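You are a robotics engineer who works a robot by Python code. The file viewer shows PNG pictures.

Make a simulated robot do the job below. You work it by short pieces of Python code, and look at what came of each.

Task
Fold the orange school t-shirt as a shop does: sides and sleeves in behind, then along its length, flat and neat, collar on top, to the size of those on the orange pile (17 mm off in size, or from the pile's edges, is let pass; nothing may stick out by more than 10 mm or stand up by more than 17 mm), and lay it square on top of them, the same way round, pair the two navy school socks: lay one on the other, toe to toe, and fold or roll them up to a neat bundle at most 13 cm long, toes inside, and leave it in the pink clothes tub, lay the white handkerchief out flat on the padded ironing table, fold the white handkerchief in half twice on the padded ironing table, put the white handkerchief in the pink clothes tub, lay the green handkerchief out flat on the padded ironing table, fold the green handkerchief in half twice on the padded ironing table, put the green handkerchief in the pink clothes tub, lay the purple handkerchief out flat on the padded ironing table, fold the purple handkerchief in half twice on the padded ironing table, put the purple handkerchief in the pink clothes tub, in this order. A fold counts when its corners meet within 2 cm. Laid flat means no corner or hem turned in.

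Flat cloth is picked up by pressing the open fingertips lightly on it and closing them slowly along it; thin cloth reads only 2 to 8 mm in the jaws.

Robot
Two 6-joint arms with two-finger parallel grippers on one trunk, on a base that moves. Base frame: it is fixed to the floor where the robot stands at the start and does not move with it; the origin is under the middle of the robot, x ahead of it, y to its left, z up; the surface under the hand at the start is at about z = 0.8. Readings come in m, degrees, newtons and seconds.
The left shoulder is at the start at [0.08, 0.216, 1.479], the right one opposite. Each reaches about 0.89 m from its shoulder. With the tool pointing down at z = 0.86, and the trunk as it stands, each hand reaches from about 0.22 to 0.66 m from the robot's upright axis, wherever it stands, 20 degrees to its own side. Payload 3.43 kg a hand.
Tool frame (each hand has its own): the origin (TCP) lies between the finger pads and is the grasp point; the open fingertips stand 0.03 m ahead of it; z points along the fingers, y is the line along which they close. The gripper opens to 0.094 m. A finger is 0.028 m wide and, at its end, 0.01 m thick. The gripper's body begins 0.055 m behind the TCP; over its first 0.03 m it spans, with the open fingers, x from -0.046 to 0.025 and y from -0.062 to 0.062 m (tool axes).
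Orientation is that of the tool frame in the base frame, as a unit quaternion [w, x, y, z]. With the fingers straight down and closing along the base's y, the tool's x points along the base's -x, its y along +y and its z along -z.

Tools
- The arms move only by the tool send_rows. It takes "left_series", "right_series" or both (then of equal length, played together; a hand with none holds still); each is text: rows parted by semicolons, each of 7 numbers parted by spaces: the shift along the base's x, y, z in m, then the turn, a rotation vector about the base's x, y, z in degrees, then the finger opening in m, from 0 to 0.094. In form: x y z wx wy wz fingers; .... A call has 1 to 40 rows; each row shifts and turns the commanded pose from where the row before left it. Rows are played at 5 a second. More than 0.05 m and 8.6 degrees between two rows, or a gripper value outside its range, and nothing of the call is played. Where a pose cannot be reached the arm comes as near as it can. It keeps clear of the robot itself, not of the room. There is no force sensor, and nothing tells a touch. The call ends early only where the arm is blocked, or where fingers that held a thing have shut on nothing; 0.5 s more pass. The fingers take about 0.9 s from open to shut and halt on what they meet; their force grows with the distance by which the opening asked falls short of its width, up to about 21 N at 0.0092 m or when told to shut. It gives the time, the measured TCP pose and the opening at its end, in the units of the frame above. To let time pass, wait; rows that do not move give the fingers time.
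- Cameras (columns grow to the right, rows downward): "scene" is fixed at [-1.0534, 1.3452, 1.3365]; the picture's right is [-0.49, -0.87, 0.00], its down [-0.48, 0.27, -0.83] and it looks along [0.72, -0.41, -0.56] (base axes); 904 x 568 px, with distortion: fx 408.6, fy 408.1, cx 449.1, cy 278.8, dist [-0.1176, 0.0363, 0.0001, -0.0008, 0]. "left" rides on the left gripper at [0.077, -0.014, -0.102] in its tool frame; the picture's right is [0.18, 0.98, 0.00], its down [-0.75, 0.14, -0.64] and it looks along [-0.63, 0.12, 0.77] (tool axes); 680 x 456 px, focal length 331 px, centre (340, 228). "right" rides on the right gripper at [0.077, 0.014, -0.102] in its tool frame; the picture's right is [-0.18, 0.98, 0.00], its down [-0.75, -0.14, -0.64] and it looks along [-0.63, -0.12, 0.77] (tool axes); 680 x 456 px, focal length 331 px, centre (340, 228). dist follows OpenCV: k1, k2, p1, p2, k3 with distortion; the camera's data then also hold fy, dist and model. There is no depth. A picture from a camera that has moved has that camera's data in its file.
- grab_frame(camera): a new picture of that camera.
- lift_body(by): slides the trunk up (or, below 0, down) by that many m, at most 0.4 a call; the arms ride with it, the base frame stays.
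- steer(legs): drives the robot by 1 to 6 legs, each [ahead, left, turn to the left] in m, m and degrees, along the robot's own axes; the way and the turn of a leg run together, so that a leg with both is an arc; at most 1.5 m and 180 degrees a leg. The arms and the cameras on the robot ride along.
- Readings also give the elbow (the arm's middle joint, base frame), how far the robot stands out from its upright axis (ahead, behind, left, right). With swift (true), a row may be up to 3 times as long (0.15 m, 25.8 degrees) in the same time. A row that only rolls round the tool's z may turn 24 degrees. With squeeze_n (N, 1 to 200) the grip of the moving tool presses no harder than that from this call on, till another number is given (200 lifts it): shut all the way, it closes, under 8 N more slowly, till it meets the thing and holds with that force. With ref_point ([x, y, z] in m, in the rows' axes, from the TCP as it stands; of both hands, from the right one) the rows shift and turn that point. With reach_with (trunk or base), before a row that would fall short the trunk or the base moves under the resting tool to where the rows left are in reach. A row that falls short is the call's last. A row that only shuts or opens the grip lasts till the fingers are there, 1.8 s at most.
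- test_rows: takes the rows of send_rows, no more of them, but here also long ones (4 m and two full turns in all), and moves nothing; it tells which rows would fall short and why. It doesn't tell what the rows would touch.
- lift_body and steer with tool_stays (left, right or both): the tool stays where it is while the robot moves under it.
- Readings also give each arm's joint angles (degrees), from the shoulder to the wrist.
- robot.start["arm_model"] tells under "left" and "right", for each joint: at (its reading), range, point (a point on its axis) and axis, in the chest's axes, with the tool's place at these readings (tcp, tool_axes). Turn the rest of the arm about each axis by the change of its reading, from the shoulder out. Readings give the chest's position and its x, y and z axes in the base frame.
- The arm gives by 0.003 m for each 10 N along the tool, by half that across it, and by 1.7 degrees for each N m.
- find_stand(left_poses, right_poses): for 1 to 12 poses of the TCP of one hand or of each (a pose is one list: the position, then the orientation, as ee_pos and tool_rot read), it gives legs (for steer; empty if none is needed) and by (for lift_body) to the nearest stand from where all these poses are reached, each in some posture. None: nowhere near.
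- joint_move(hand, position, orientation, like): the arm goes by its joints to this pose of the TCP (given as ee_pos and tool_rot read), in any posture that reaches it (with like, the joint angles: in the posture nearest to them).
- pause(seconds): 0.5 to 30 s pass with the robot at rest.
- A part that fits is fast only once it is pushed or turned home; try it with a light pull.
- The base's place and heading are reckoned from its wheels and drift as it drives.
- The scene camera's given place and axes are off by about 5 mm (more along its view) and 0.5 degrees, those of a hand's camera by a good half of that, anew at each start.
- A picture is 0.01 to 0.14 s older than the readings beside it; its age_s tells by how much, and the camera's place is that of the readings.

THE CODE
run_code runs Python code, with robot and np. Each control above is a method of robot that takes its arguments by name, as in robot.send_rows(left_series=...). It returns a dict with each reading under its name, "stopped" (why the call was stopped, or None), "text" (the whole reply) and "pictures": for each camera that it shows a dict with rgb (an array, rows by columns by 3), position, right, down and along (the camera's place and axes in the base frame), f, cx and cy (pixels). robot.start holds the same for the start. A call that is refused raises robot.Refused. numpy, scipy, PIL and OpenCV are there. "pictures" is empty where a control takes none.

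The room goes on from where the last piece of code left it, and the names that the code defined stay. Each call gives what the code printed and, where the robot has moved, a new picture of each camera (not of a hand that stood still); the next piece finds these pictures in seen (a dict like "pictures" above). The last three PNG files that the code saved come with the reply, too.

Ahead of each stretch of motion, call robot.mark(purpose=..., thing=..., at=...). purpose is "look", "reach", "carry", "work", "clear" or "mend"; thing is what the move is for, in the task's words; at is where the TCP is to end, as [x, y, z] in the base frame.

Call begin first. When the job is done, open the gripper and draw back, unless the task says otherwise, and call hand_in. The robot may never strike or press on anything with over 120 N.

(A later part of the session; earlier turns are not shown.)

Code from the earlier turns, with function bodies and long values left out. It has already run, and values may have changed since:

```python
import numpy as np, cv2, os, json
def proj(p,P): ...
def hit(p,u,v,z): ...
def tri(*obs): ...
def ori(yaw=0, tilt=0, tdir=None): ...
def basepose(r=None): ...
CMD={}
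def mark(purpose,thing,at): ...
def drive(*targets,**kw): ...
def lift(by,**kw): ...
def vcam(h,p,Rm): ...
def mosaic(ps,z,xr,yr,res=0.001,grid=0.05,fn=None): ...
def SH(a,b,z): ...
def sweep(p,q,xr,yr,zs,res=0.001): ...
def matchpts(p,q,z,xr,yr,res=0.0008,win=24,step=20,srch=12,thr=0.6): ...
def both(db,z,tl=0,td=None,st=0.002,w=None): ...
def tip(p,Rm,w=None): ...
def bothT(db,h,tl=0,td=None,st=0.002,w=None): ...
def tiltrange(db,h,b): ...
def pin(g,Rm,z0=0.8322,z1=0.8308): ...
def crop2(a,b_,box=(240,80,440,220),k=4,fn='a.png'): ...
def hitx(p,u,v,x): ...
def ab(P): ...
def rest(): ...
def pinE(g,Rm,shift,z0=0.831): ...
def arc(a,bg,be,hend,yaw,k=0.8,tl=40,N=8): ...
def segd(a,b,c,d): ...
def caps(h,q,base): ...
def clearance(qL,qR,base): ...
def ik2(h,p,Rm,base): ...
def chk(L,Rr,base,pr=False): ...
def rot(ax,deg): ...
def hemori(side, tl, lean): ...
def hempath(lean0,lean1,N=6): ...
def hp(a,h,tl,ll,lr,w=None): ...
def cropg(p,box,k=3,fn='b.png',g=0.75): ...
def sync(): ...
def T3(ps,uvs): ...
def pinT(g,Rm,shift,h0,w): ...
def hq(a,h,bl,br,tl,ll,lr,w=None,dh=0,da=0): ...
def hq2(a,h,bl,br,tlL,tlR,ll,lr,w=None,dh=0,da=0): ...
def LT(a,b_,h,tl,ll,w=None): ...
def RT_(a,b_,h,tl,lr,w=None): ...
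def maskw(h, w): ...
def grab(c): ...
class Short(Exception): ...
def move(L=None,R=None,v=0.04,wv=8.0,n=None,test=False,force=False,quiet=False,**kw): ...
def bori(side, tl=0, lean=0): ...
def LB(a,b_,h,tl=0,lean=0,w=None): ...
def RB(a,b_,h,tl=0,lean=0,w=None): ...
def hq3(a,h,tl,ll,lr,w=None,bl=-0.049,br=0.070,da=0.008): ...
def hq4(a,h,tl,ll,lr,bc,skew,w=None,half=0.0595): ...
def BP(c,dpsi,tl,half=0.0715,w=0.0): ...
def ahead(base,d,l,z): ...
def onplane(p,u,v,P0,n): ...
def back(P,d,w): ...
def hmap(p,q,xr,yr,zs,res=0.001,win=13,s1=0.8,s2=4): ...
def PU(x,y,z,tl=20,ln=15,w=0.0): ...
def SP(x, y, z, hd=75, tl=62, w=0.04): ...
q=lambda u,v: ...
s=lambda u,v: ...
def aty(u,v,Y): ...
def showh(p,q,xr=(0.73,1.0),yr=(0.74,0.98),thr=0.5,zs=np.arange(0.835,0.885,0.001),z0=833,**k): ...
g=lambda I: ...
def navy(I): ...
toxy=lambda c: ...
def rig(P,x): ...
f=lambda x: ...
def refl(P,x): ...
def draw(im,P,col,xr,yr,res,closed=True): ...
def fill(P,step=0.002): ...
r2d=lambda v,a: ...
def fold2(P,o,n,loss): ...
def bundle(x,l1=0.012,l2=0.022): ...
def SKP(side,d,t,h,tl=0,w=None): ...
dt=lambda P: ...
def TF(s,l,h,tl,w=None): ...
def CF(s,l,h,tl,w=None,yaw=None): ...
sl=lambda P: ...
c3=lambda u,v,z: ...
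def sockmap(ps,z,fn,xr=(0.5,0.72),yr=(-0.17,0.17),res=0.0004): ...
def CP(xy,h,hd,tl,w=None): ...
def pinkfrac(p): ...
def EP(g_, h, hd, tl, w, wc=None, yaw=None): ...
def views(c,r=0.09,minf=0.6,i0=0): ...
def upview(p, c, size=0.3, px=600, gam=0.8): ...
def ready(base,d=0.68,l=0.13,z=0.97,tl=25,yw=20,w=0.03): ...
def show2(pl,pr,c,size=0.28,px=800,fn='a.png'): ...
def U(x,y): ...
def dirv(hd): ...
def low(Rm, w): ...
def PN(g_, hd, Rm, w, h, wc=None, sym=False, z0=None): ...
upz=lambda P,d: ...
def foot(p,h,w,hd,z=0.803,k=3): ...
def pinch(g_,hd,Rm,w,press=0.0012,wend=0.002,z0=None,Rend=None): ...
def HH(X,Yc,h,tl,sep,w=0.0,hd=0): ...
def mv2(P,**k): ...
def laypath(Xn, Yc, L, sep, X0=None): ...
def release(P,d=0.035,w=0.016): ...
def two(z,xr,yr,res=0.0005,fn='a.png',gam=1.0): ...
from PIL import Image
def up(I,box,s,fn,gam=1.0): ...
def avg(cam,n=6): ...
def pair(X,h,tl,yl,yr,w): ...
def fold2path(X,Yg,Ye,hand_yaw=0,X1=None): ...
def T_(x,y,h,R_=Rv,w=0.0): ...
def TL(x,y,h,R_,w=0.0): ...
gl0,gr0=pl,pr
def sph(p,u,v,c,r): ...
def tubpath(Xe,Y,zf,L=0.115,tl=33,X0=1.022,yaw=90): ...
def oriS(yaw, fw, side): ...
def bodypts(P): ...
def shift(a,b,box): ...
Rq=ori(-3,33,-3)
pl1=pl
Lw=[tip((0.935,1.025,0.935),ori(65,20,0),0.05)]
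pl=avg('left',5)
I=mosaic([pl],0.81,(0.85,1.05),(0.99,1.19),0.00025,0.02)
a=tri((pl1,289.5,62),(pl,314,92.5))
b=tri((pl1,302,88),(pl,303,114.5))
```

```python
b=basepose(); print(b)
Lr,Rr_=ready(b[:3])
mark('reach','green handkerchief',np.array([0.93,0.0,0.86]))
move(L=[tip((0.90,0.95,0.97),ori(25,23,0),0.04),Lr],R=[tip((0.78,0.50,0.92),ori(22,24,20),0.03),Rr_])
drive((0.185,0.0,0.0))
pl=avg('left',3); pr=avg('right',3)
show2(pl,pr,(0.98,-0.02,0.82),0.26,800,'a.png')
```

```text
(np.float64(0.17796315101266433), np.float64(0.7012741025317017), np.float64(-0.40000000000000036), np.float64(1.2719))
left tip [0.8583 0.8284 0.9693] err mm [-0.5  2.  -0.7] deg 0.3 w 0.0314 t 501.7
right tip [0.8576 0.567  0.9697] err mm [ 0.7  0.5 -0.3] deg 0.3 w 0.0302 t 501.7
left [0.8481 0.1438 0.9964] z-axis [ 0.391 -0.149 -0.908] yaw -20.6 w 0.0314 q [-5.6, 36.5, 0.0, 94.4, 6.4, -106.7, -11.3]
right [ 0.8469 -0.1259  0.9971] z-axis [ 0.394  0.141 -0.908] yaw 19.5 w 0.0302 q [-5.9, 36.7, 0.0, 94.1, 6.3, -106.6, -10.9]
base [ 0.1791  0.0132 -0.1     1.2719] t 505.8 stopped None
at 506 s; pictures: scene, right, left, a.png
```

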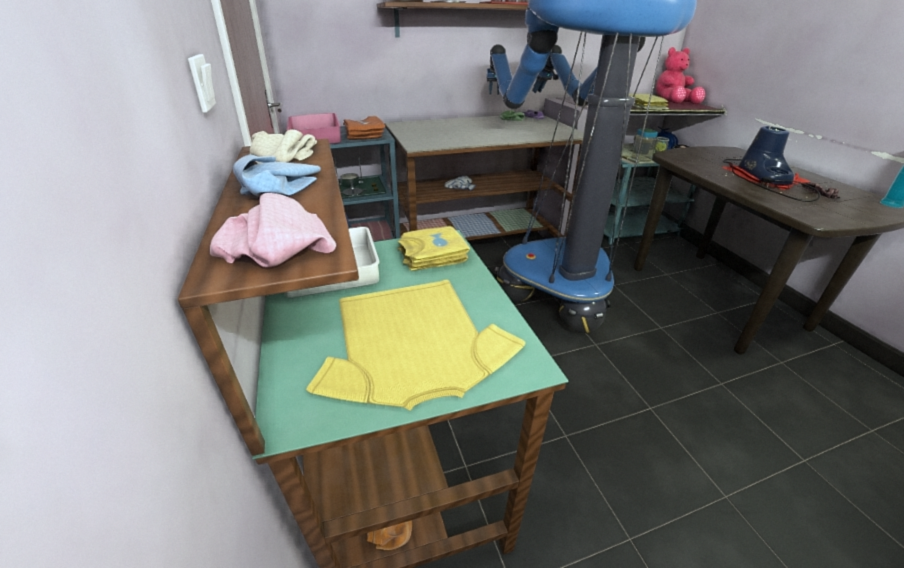

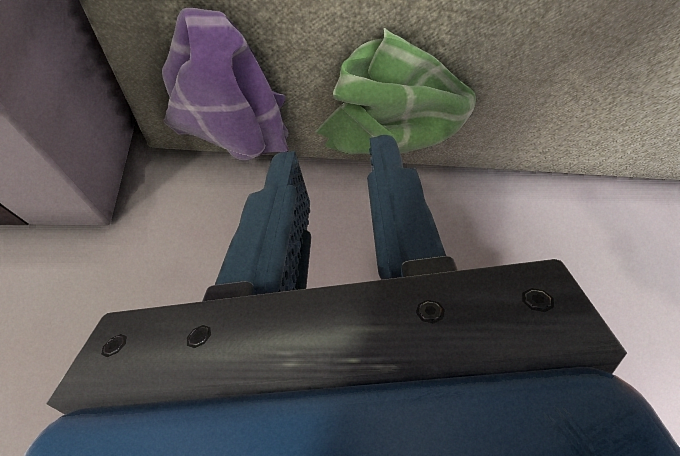

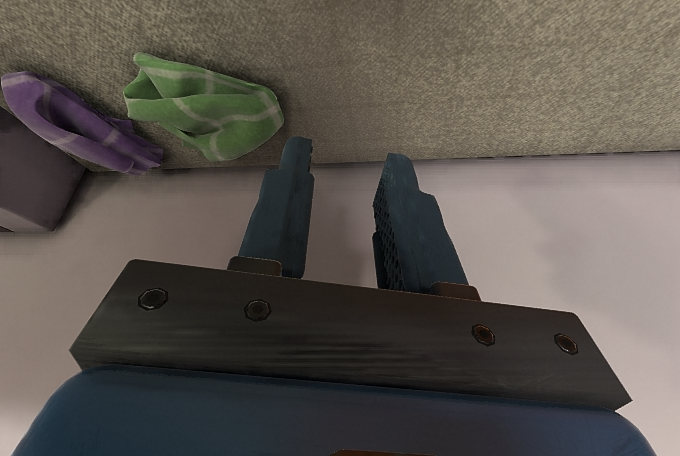

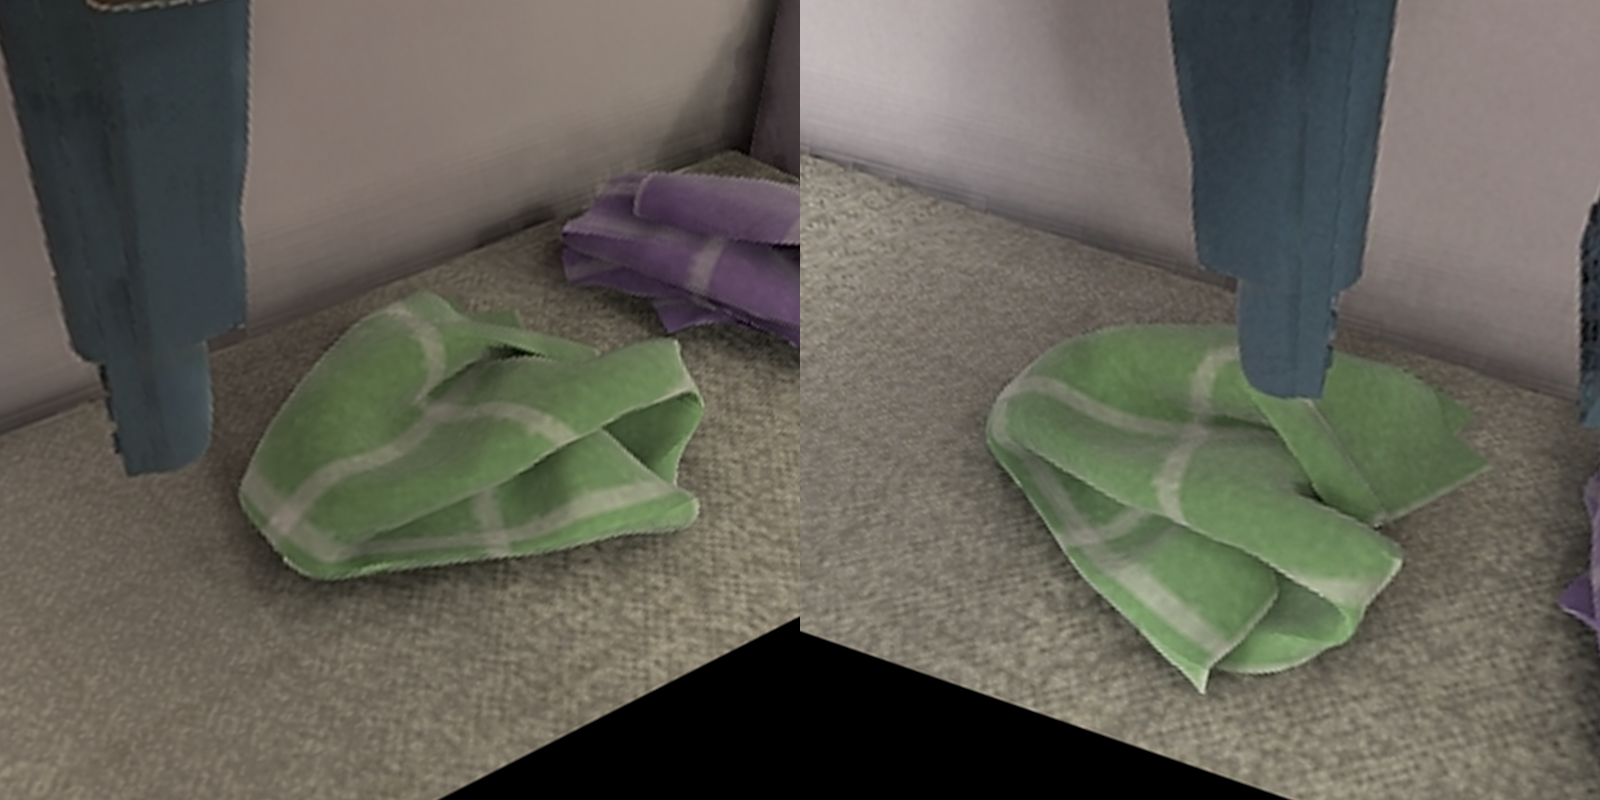

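```python
pl=avg('left',8); pr=avg('right',8)
a,_=upview(pr,(0.98,-0.04,0.82),0.19,1100,0.7); Image.fromarray(a).save('a.png')
a,_=upview(pl,(0.98,-0.04,0.82),0.19,1100,0.7); Image.fromarray(a).save('b.png')
a,_=upview(gl0,(0.98,-0.04,0.82),0.2,700,0.7); b_,_=upview(gr0,(0.98,-0.04,0.82),0.2,700,0.7); Image.fromarray(np.hstack([a,b_])).save('c.png')
```

```text
at 506 s; pictures: a.png, b.png, c.png
```

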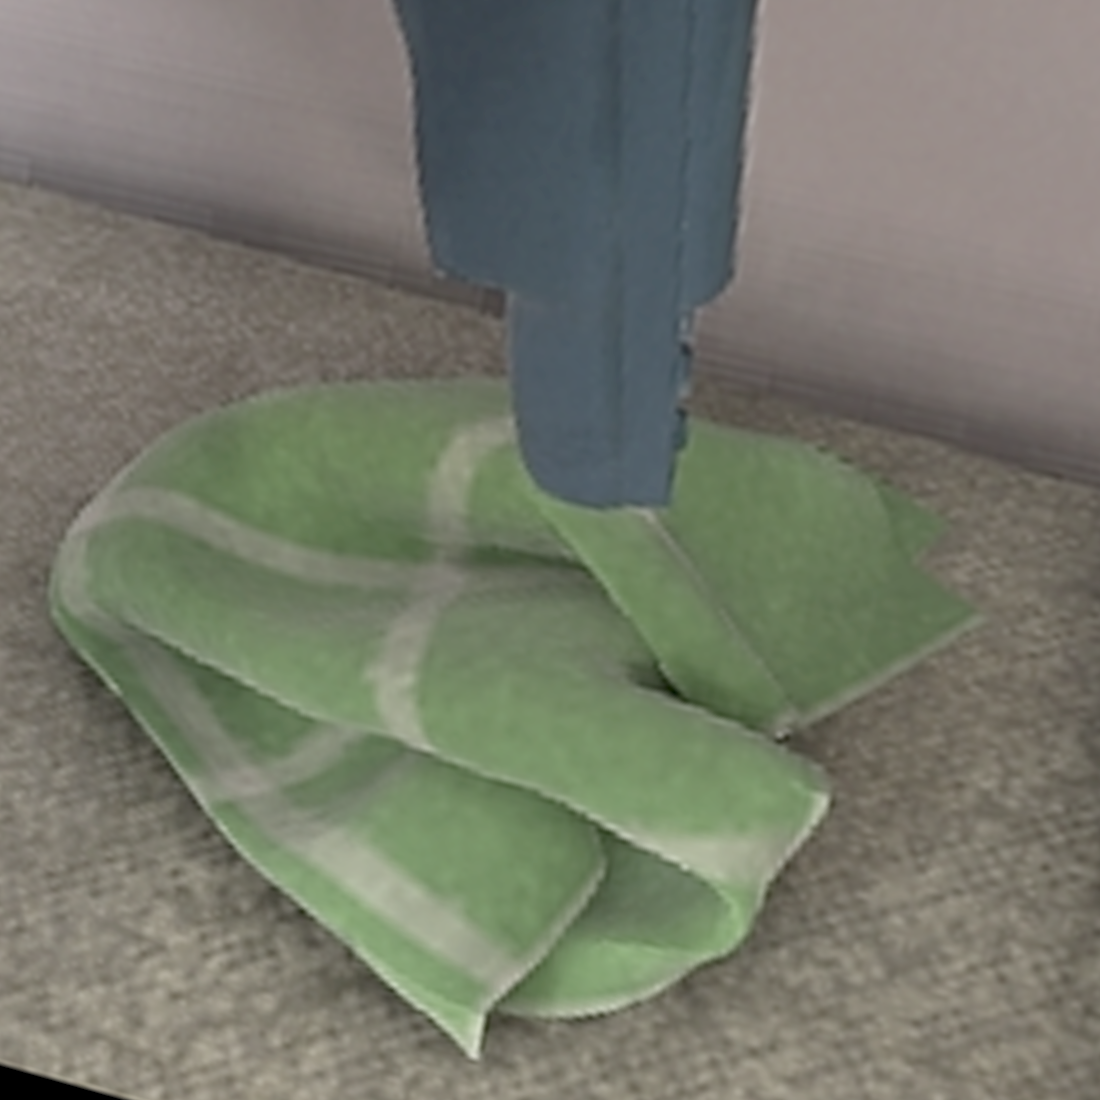

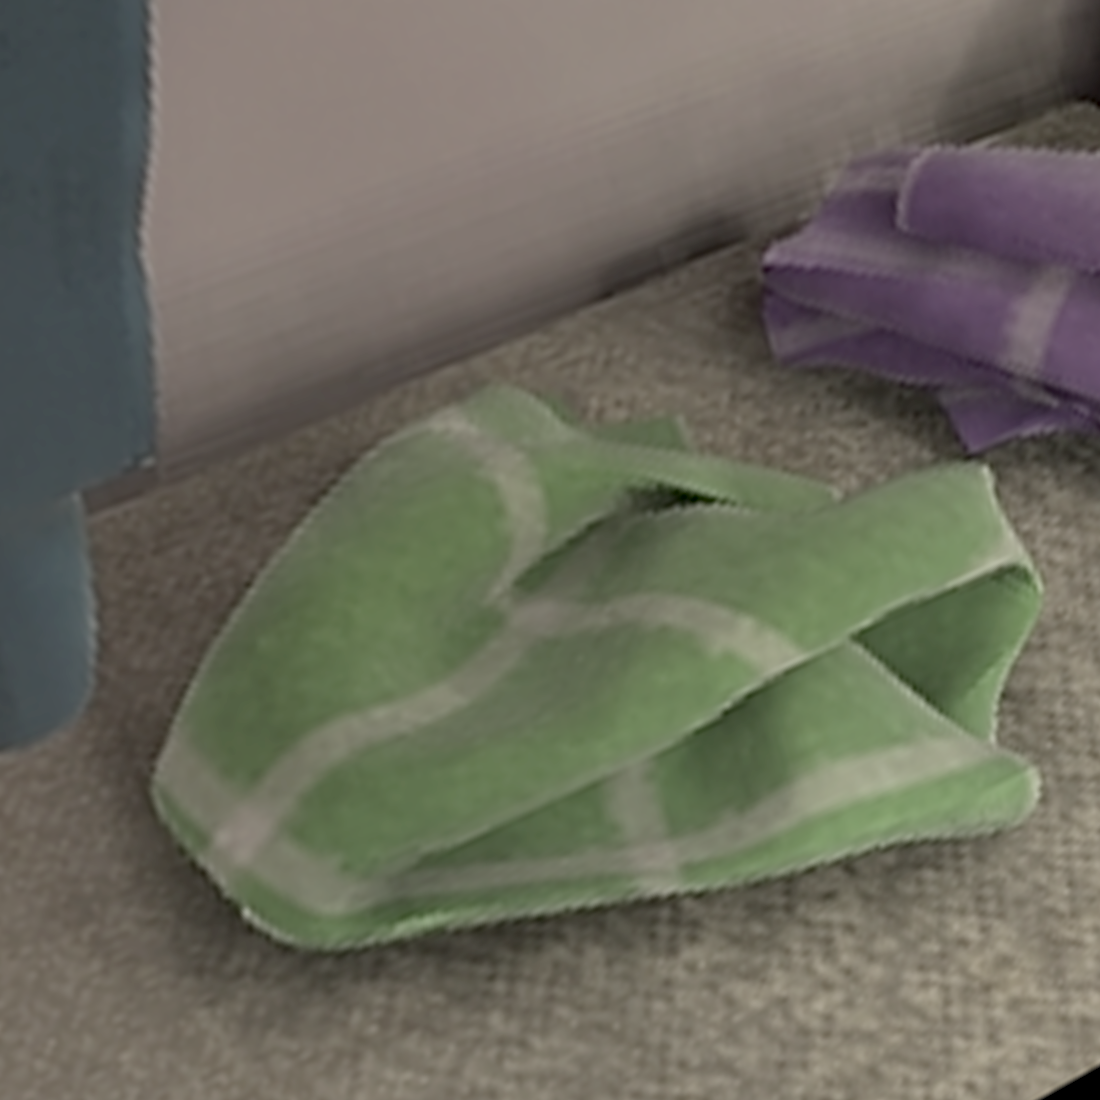

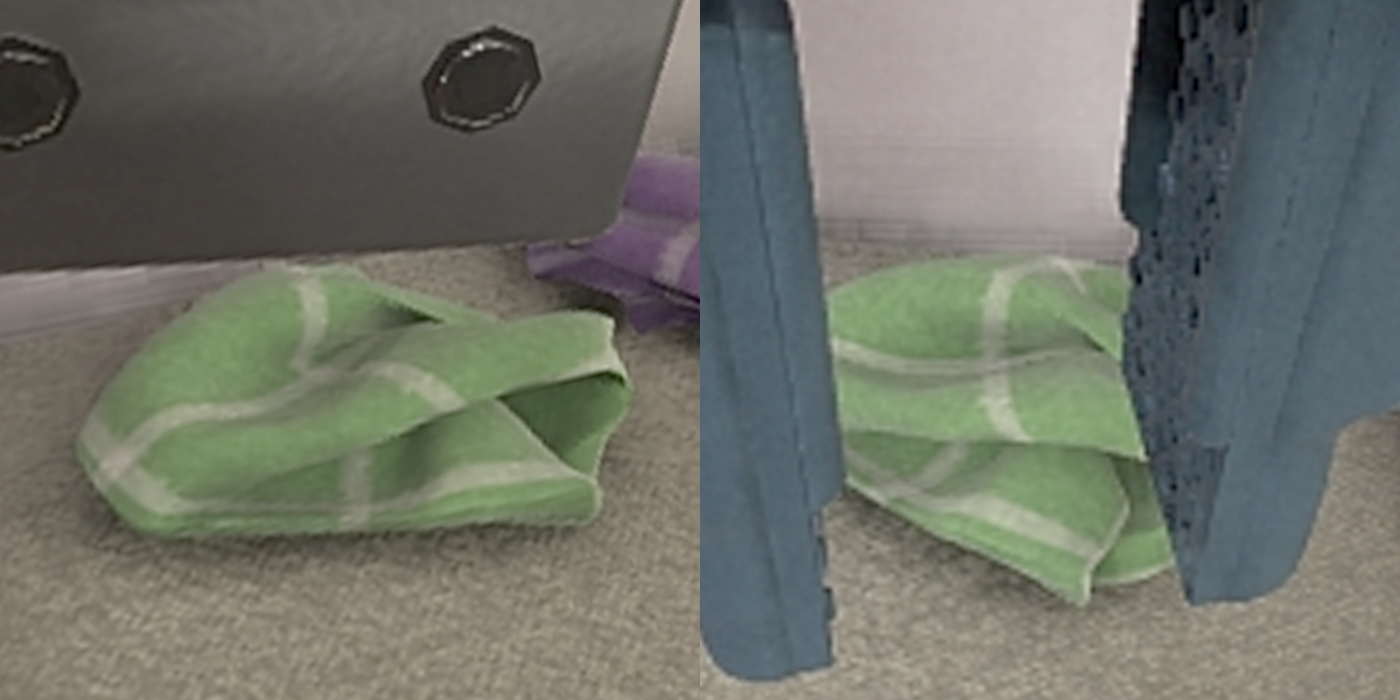

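```python
_,GR=upview(pr,(0.98,-0.04,0.82),0.19,1100); _,GL=upview(pl,(0.98,-0.04,0.82),0.19,1100)
def O(p,G,x,y): u,v=proj(p,G[y,x]); return (p,u,v)
for nm,l,r in [('tip2',(683,415),(984,615)),('hem kink',(838,492),(785,733)),('tube end',(987,465),(830,793)),('cross',(510,615),(447,575)),('near tip',(1040,785),(477,1058))]:
    print(nm,tri(O(pl,GL,*l),O(pr,GR,*r)))
print('tip1',hit(*O(pr,GR,950,525),0.803),'tip2',hit(*O(pr,GR,984,615),0.803),'between',hit(*O(pr,GR,912,563),0.803))
showh(pl,pr,xr=(0.89,1.08),yr=(-0.13,0.07),thr=0.5,zs=np.arange(0.796,0.86,0.001),z0=799)
I=mosaic([pr],0.803,(0.88,1.10),(-0.16,0.06),0.00025,0.02); Image.fromarray(g(I)).save('a.png')
```

```text
tip2 (array([ 1.0183, -0.1095,  0.799 ]), [array([-0.1, -0.3]), array([0. , 0.3])])
hem kink (array([ 0.9588, -0.091 ,  0.8186]), [array([-0.4, -1.4]), array([-0.1,  1.6])])
tube end (array([ 0.9376, -0.1041,  0.8305]), [array([-0.2, -0.4]), array([-0. ,  0.5])])
cross (array([ 0.9715, -0.0247,  0.817 ]), [array([-0.3, -1.3]), array([-0.2,  1.3])])
near tip (array([ 0.892 , -0.0691,  0.8063]), [array([-1. , -2.4]), array([-0.4,  2.8])])
tip1 [ 1.0348 -0.0978  0.803 ] tip2 [ 1.0134 -0.1102  0.803 ] between [ 1.0215 -0.0944  0.803 ]
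        50   38   26   14    2  -10  -22  -34  -46  -58  -70  -82  -94 -106
1.065    .    .    .    .    .    .    .    .    .    .    .    5   14   14
1.053    .    .    .    .    .    .    .    .   28    0    .   13   14   24
1.041    .    .    .    .    .    .    .    .    .    8   23   23   23   31
1.029    .    .    .    .    .    .    .    .    .   18   32   30   37   33
1.017    .    .    .    .    .    .    .    .    .   53    .   48   43   36
1.005    .    .    .    .    .    .    .    .    .   13    .   51   47    .
0.993    .    .    .    .   31    .    .    .   16    .    .   59    .    .
0.981    .    .    .    .    .    .    .   20    .    .   14    .    .    .
0.969   14    .   21   -2    .   18   21   22   24   36   31    .    .    .
0.957   13    .   23   30   24   18    .    .    .    .    .    .    .    .
0.945    .    7    .   29   30    .   46    4   -2    .    .    .   35    .
0.933   -2   -2    7    9    9   26   33   12   35   26   27   38   25    .
0.921   -2   -2    .    .    8    8   32   18   18   34   33    7    .    .
0.909   -2   -2   -2   -2    .    9    9   16   18   44    .    .    .    .
at 506 s; pictures: a.png
```

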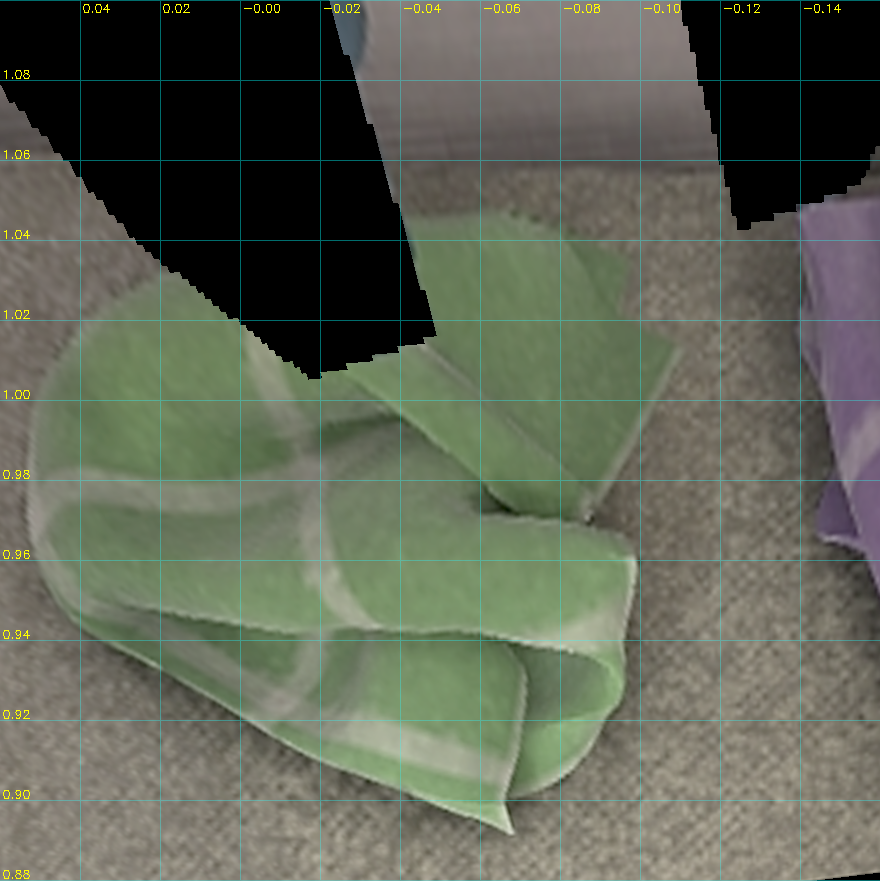

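```python
B=basepose(); Rp=ori(24,29,24)
gp=np.array([1.0096,-0.0757])
PW=pinch(gp,114,Rp,0.042,press=0.001)
print(chk([CMD['left']]*3,PW[:3],B,True))
hov=back(PW[1],0.06,0.042)
pl0,pr0=pl,pr
mark('reach','green handkerchief: corner',PW[2][0])
Lh=tip((0.80,0.20,0.97),ori(-35,22,-20),0.03)
move(L=[Lh],R=[hov])
pr=avg('right',4)
cropg(pr,(200,0,560,260),3,'a.png',0.7)
I=foot(pr,'right',0.042,0); 
```

```text
[  -6.   37.    0.   94.    6. -107.  -11.] [ -6.  63.   0.  12.  12. -45. -24.] (0, 15, 183)
[  -6.   37.    0.   94.    6. -107.  -11.] [ -6.  62.   0.  12.  12. -43. -24.] (0, 19, 184)
[  -6.   37.    0.   94.    6. -107.  -11.] [ -7.  62.   0.  12.  11. -44. -22.] (0, 15, 168)
[(0, 15, 183), (0, 19, 184), (0, 15, 168)]
5 rows [5] left hand would fall short: row 5 (row 5: joint 5 at its end (1 is at the shoulder); short by 0.009 m and 2.0 degrees; the last pose is in reach with the trunk moved by 0.05 m; with reach_with the robot looks for a place from which the rows are in reach)
Traceback (most recent call last):
  File "code257", line 10, in <module>
    move(L=[Lh],R=[hov])
    ~~~~^^^^^^^^^^^^^^^^
  File "code69", line 15, in move
    if not ok and not force: raise Short()
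                             ^^^^^^^^^^^^^
Short
at 506 s; pictures: scene
```

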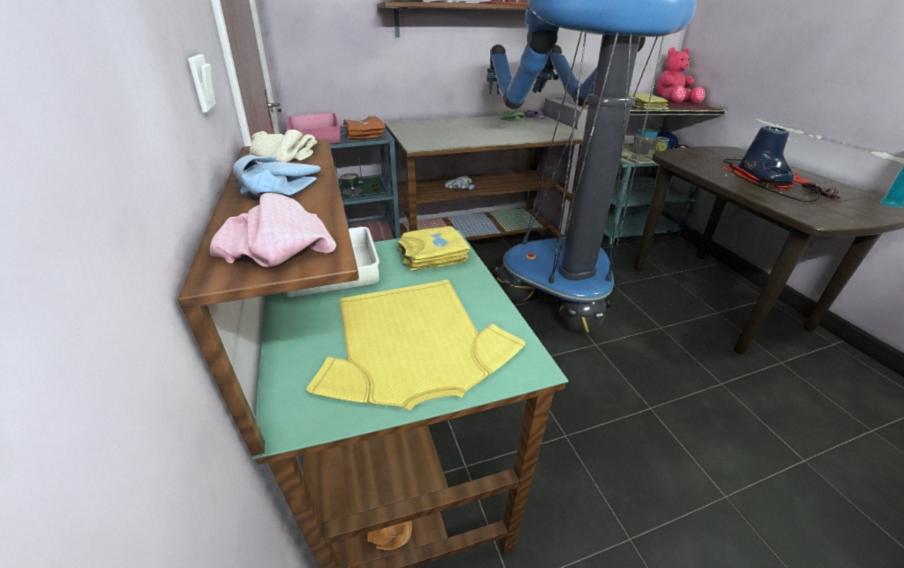

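```python
for tl in (33,36,38,40):
    Rp=ori(24,tl,24); gp=np.array([1.0,-0.080])+0.012*np.cos(np.radians(tl))*dirv(24)[:2]
    PW=pinch(gp,114,Rp,0.042,press=0.001)
    print(tl,chk([CMD['left']]*3,PW[:3],B),bodypts(PW[1])[:,2].min().round(3),vcam('right',PW[1][0],Rp)['position'].round(3))
```

```text
33 [(0, 8, 189), (0, 12, 190), (0, 7, 173)] 0.865 [ 0.888 -0.137  0.876]
36 [(0, 2, 193), (0, 6, 194), (0, 1, 178)] 0.862 [ 0.885 -0.139  0.869]
38 [(0, 0, 196), (0, 3, 197), (0, 0, 181)] 0.86 [ 0.883 -0.14   0.865]
40 [(0, 0, 196), (0, 0, 200), (0, 0, 181)] 0.858 [ 0.881 -0.141  0.86 ]
at 506 s; pictures: none, as the robot has not moved
```

```python
tl=33; Rp=ori(24,tl,24); gp=np.array([1.0,-0.080])+0.012*np.cos(np.radians(tl))*dirv(24)[:2]
PW=pinch(gp,114,Rp,0.042,press=0.001)
print(chk([CMD['left']]*3,PW[:3],B[:3]+(1.205,)))
lift(-0.067); sync()
hov=upz(PW[1],0.045); hov=(hov[0]-[0.008,0.003,0],hov[1],0.042)
move(R=[hov])
pr=avg('right',4)
I=cv2.resize(pr['rgb'],None,fx=3,fy=3,interpolation=cv2.INTER_CUBIC)
def drawtips(I,p,P,k=3,col=(255,0,0)):
    c=P[0]+0.03*P[1][:,2]; w=P[2]
    for sg in(-1,1):
        q=np.array([c+P[1]@np.array([x,sg*y,0]) for x,y in((-.013,w/2),(.013,w/2),(.013,w/2+.01),(-.013,w/2+.01))])
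        cv2.polylines(I,[((proj(p,q)+0.5)*k).round().astype(np.int32)],True,col,1)
    return I
Image.fromarray(g(drawtips(I,pr,PW[1])[0:800,500:1600])).save('a.png')
```

```text
[(0, 0, 192), (0, 0, 194), (0, 0, 178)]
left [0.8482 0.1421 0.9301] z-axis [ 0.391 -0.149 -0.908] yaw -20.6 w 0.0314 q [-5.6, 36.6, 0.0, 94.4, 6.4, -106.7, -11.3]
right [ 0.8467 -0.1269  0.9308] z-axis [ 0.394  0.142 -0.908] yaw 19.4 w 0.0302 q [-5.9, 36.8, 0.0, 94.1, 6.2, -106.6, -10.9]
base [ 0.179   0.0115 -0.1     1.2053] t 507.2 stopped None
right tip [ 1.0111 -0.0976  0.8518] err mm [ 1.2  0.5 -0.8] deg 0.3 w 0.0422 t 509.2
at 509 s; pictures: scene, right, left, a.png
```

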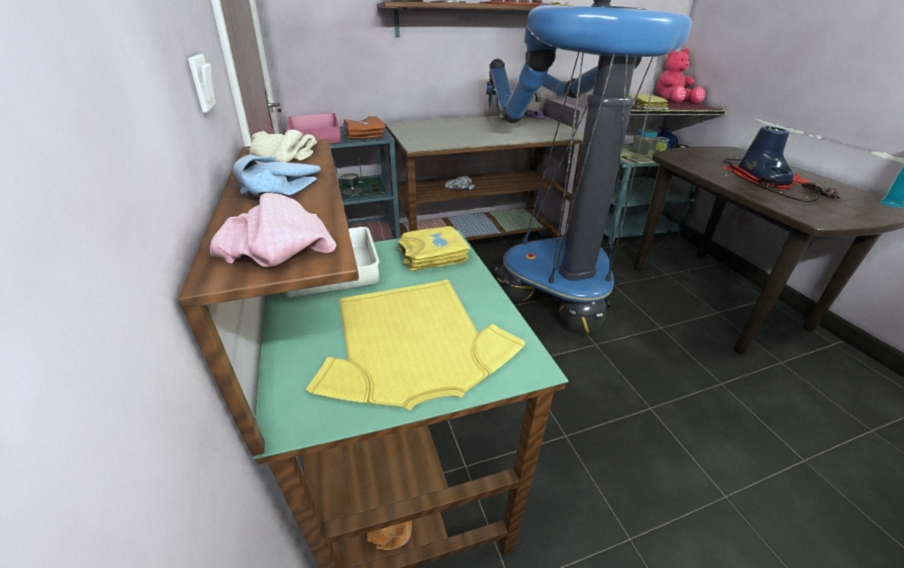

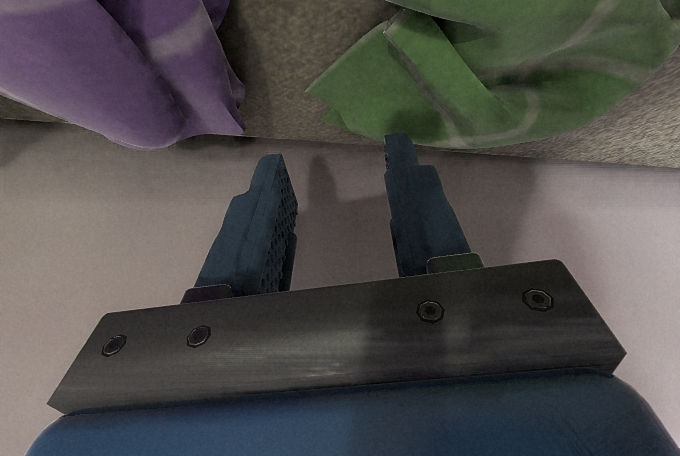

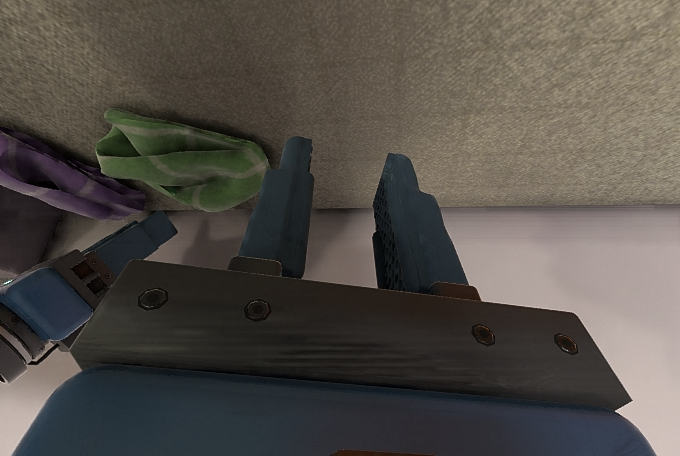

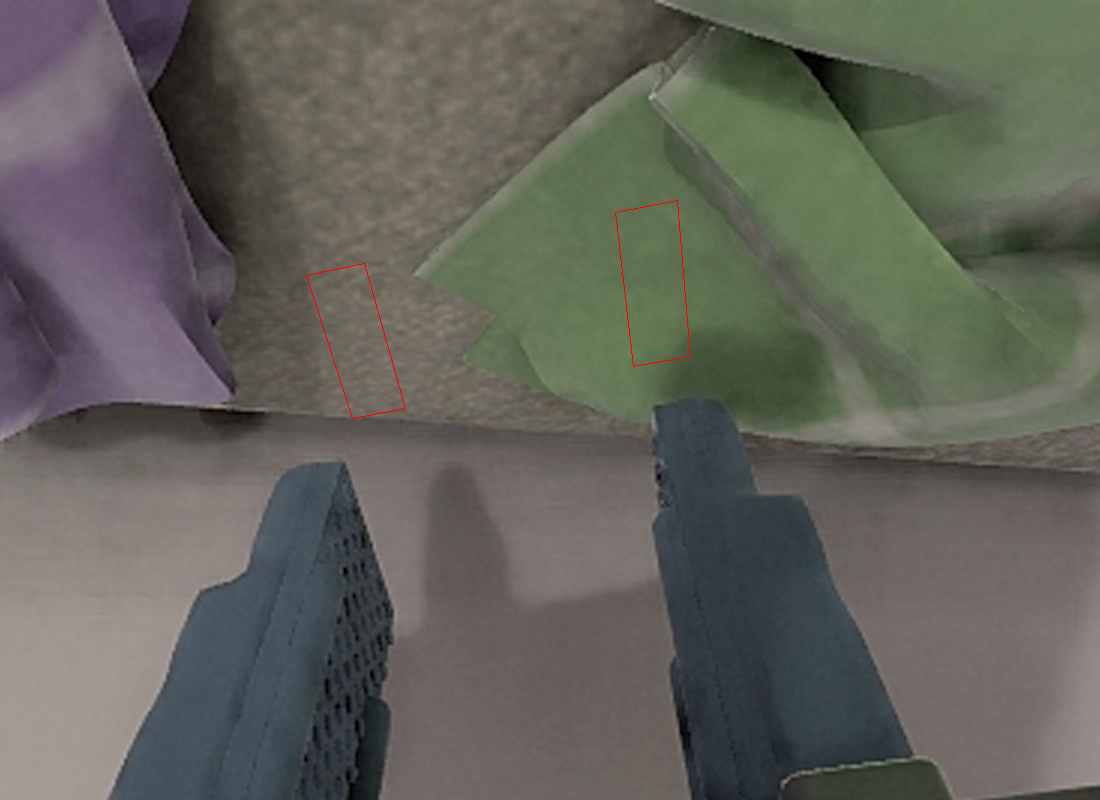

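```python
gp=gp+np.array([-0.002,-0.003])
PW=pinch(gp,114,Rp,0.038,press=0.0005)
move(R=PW,n=[2,2,7,1])
pr=avg('right',2)
cropg(pr,(200,0,500,240),3,'a.png',0.7)
```

```text
right tip [ 1.0094 -0.0812  0.8093] err mm [ 1.6 -1.3  1.1] deg 0.6 w 0.0016 t 511.9
at 512 s; pictures: scene, right, a.png
```

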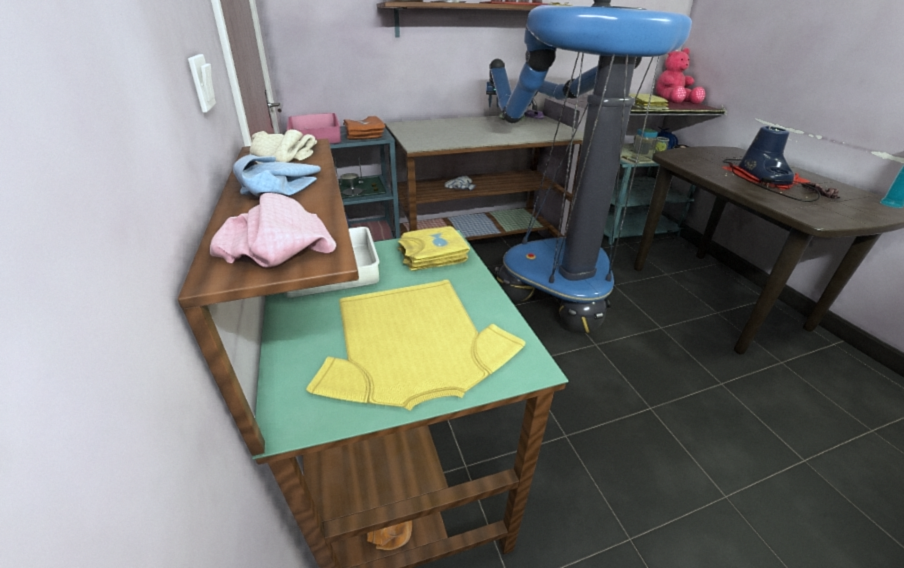

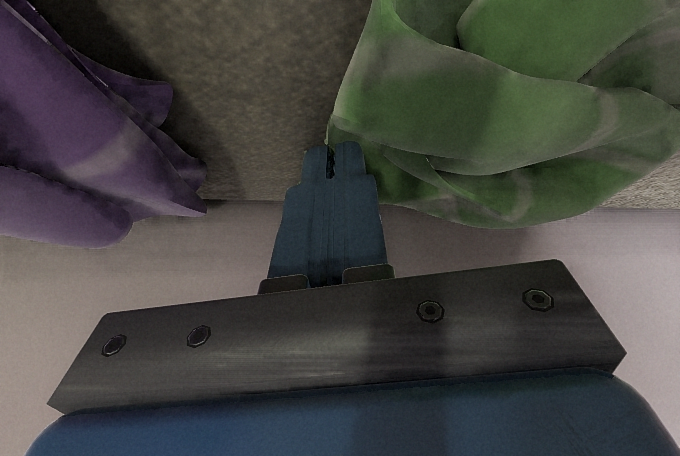

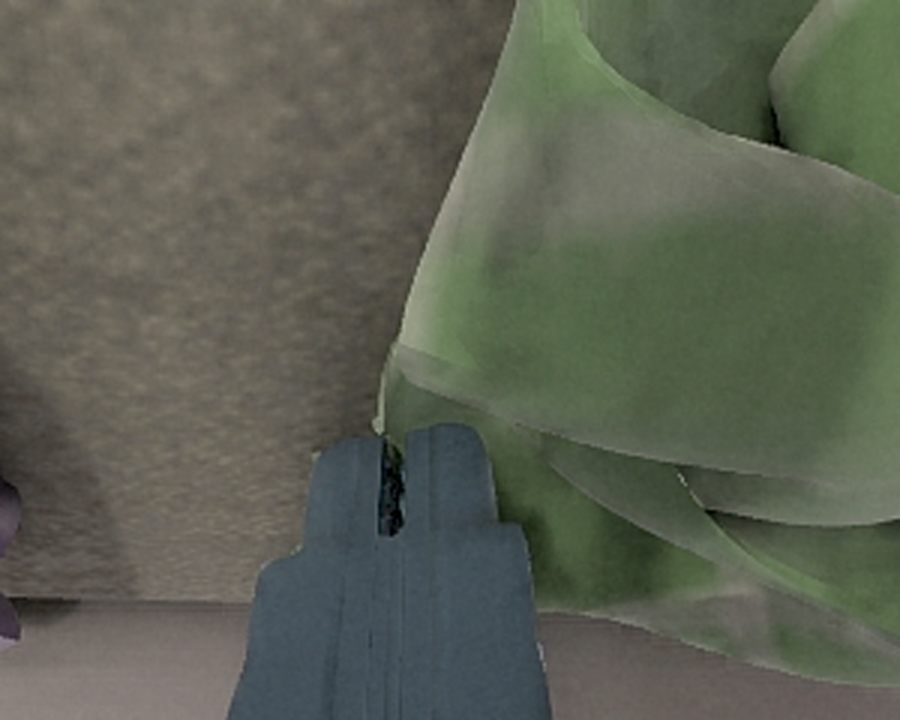

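```python
Rw=[tip((0.995,-0.075,0.845),Rp,0.0),tip((0.93,-0.06,0.90),ori(15,33,15),0.0),tip((0.84,-0.06,0.93),ori(0,36,0),0.0)]
Lw=[tip((0.85,0.15,0.90),ori(-30,25,-25),0.03),tip((0.83,0.17,0.88),ori(-50,27,-35),0.03),tip((0.80,0.18,0.86),ori(-70,32,-50),0.03)]
B=basepose(); print(chk(Lw,Rw,B,True))
mark('work','green handkerchief: open it out',Rw[-1][0]+[0,0,0.15])
move(L=Lw,R=Rw,v=0.035)
lift(0.15); sync()
pl=avg('left',2); pr=avg('right',2)
```

```text
[  -4.   35.    0.   96.    9. -108.  -21.] [ -7.  52.   0.  51.  10. -71. -17.] (0, 0, 165)
[   1.   31.    0.   99.   16. -107.  -43.] [-12.  42.   0.  80.   2. -89.  -3.] (0, 0, 151)
[   6.   26.    0.  102.   27. -106.  -63.] [ -18.   31.    0.  105.  -11. -102.   13.] (0, 0, 164)
[(0, 0, 165), (0, 0, 151), (0, 0, 164)]
left tip [0.7996 0.1803 0.8594] err mm [-0.4  0.3 -0.6] deg 0.0 w 0.0314 t 514.0
right tip [ 0.8405 -0.0596  0.929 ] err mm [ 0.5  0.4 -1. ] deg 0.2 w 0.0018 t 514.0
left [0.79   0.1928 1.0342] z-axis [ 0.342 -0.404 -0.848] yaw -67.0 w 0.0314 q [6.6, 25.2, 0.0, 102.7, 27.3, -106.6, -63.1]
right [ 0.824  -0.0599  1.1029] z-axis [ 0.586  0.003 -0.811] yaw 0.2 w 0.0018 q [-18.4, 31.8, 0.0, 104.4, -10.4, -101.5, 12.4]
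base [ 0.1795  0.0117 -0.1     1.3543] t 516.4 stopped None
at 517 s; pictures: scene, right, left
```

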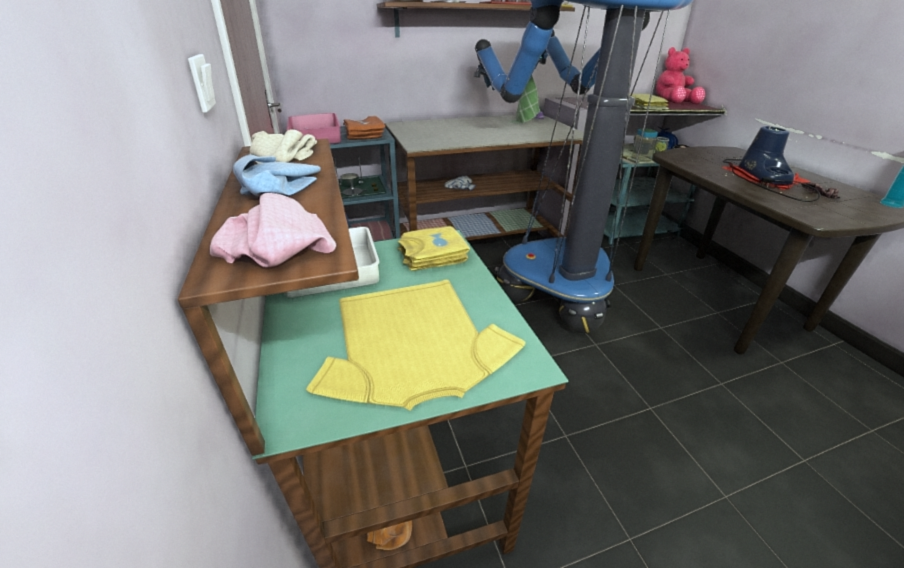

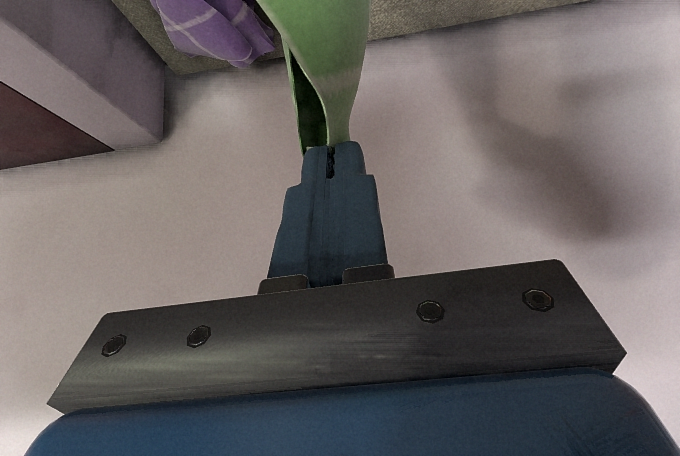

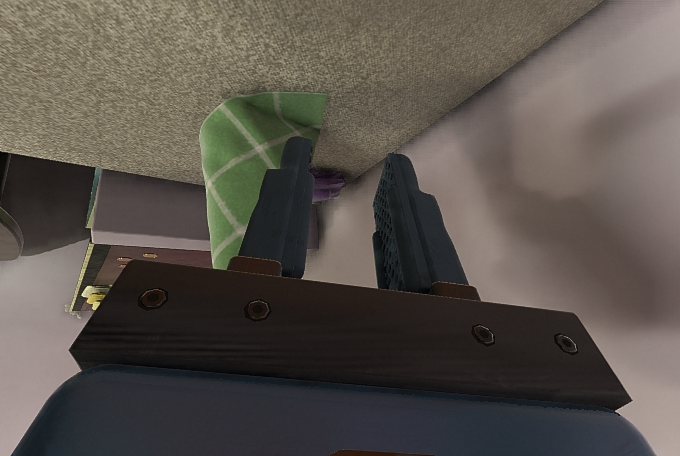

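```python
pl=avg('left',4); pr=avg('right',4); ps=avg('scene',8)
a,GL=upview(pl,(0.85,-0.05,0.90),0.36,900,0.65); Image.fromarray(a).save('a.png')
cropg(ps,(495,60,565,135),12,'b.png',0.7)
cropg(pr,(240,0,420,200),4,'c.png',0.6)
print(hit(pl,328,94,0.803),hit(pl,230,97,0.805),hit(pl,200,128,0.82))
```

```text
[0.9033 0.022  0.803 ] [ 0.8025 -0.0308  0.805 ] [ 0.7803 -0.0834  0.82  ]
at 519 s; pictures: a.png, b.png, c.png
```

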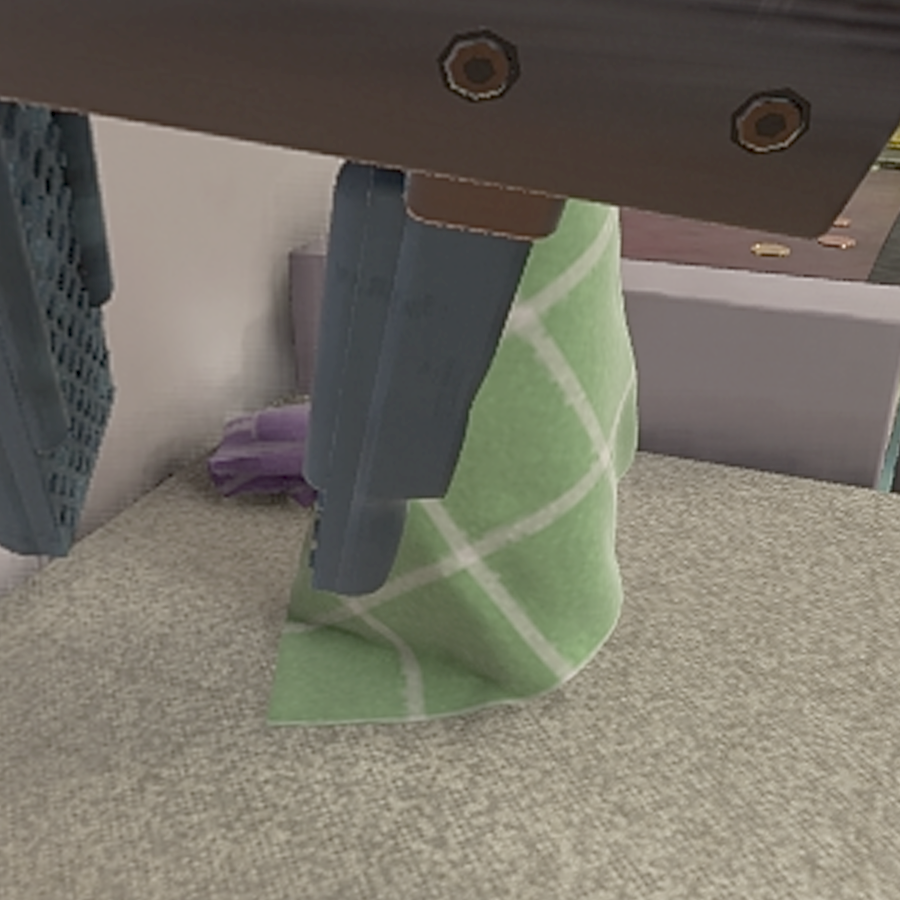

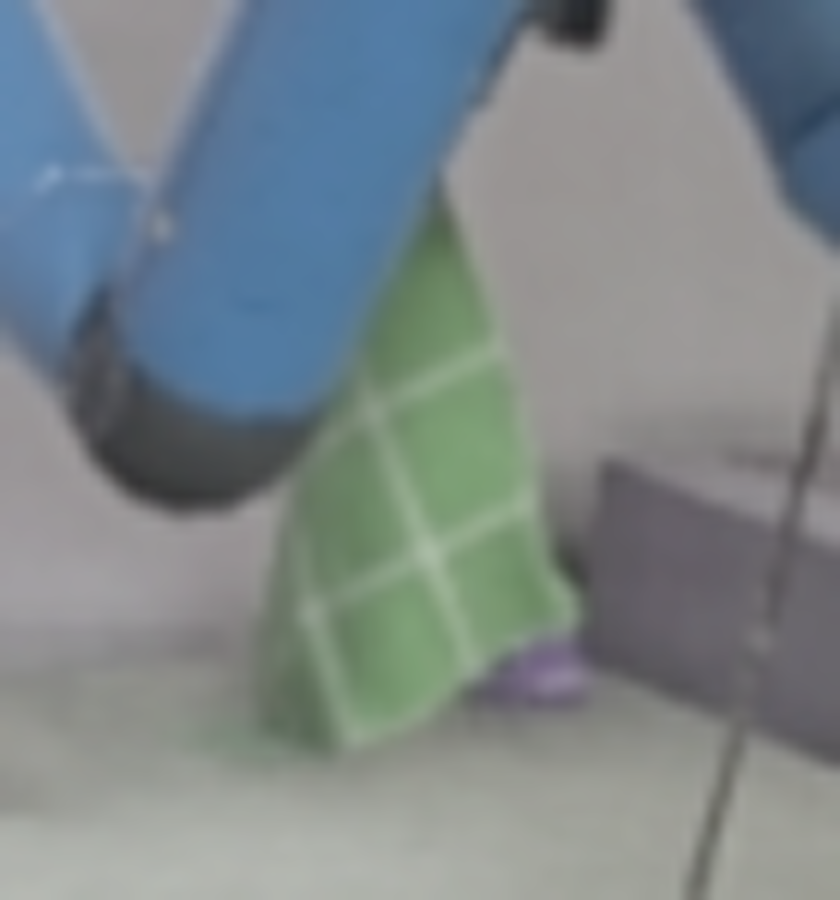

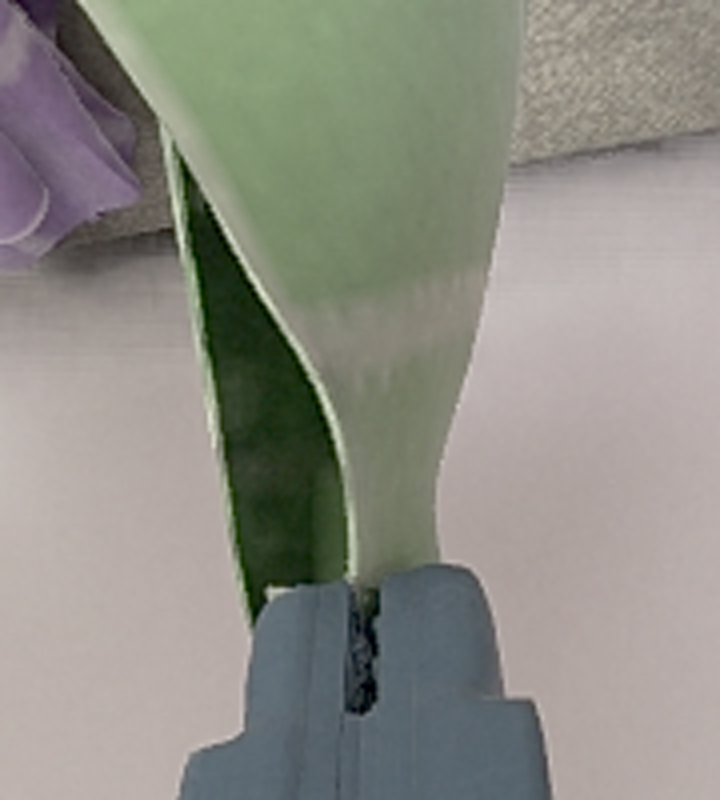

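```python
CMD['right']=(CMD['right'][0],CMD['right'][1],0.0)
mark('reach','green handkerchief: second corner',np.array([0.74,0.0,0.97]))
lift(0.10); sync(); CMD['right']=(CMD['right'][0],CMD['right'][1],0.0)
Rw=[tip((0.825,-0.06,1.178),ori(-45,36,0),0.0),tip((0.81,-0.06,1.178),ori(-90,36,0),0.0)]
Lw=[tip((0.72,0.16,1.06),ori(-40,48,-30),0.035),tip((0.63,0.10,1.0),ori(-22,72,-22),0.04)]
B=basepose(); print(chk(Lw,Rw,B,True))
move(L=Lw,R=Rw)
robot.pause(seconds=0.6)
pl=avg('left',2); pr=avg('right',2); ps=avg('scene',6)
cropg(ps,(490,50,570,135),10,'b.png',0.7)
```

```text
left [0.7895 0.1929 1.1341] z-axis [ 0.342 -0.404 -0.848] yaw -67.0 w 0.0314 q [6.6, 25.2, 0.0, 102.7, 27.3, -106.6, -63.1]
right [ 0.8235 -0.0594  1.203 ] z-axis [ 0.586  0.003 -0.811] yaw 0.2 w 0.0018 q [-18.4, 31.8, 0.0, 104.4, -10.5, -101.4, 12.5]
base [ 0.1792  0.0116 -0.1     1.4546] t 521.1 stopped None
[  4.  -3.   0. 123.  25. -78. -39.] [ -19.   30.    0.  108.  -11. -103.   58.] (0, 0, 155)
[-15. -30.   0. 117.  23. -17. -25.] [ -19.   28.    0.  111.  -12. -104.  103.] (0, 0, 183)
[(0, 0, 155), (0, 0, 183)]
left tip [0.63   0.0991 1.0011] err mm [-0.  -0.9  1.1] deg 0.5 w 0.0403 t 524.6
right tip [ 0.81   -0.0608  1.1785] err mm [ 0.2 -0.7  0.6] deg 0.4 w 0.0018 t 524.6
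at 526 s; pictures: scene, right, left, b.png
```

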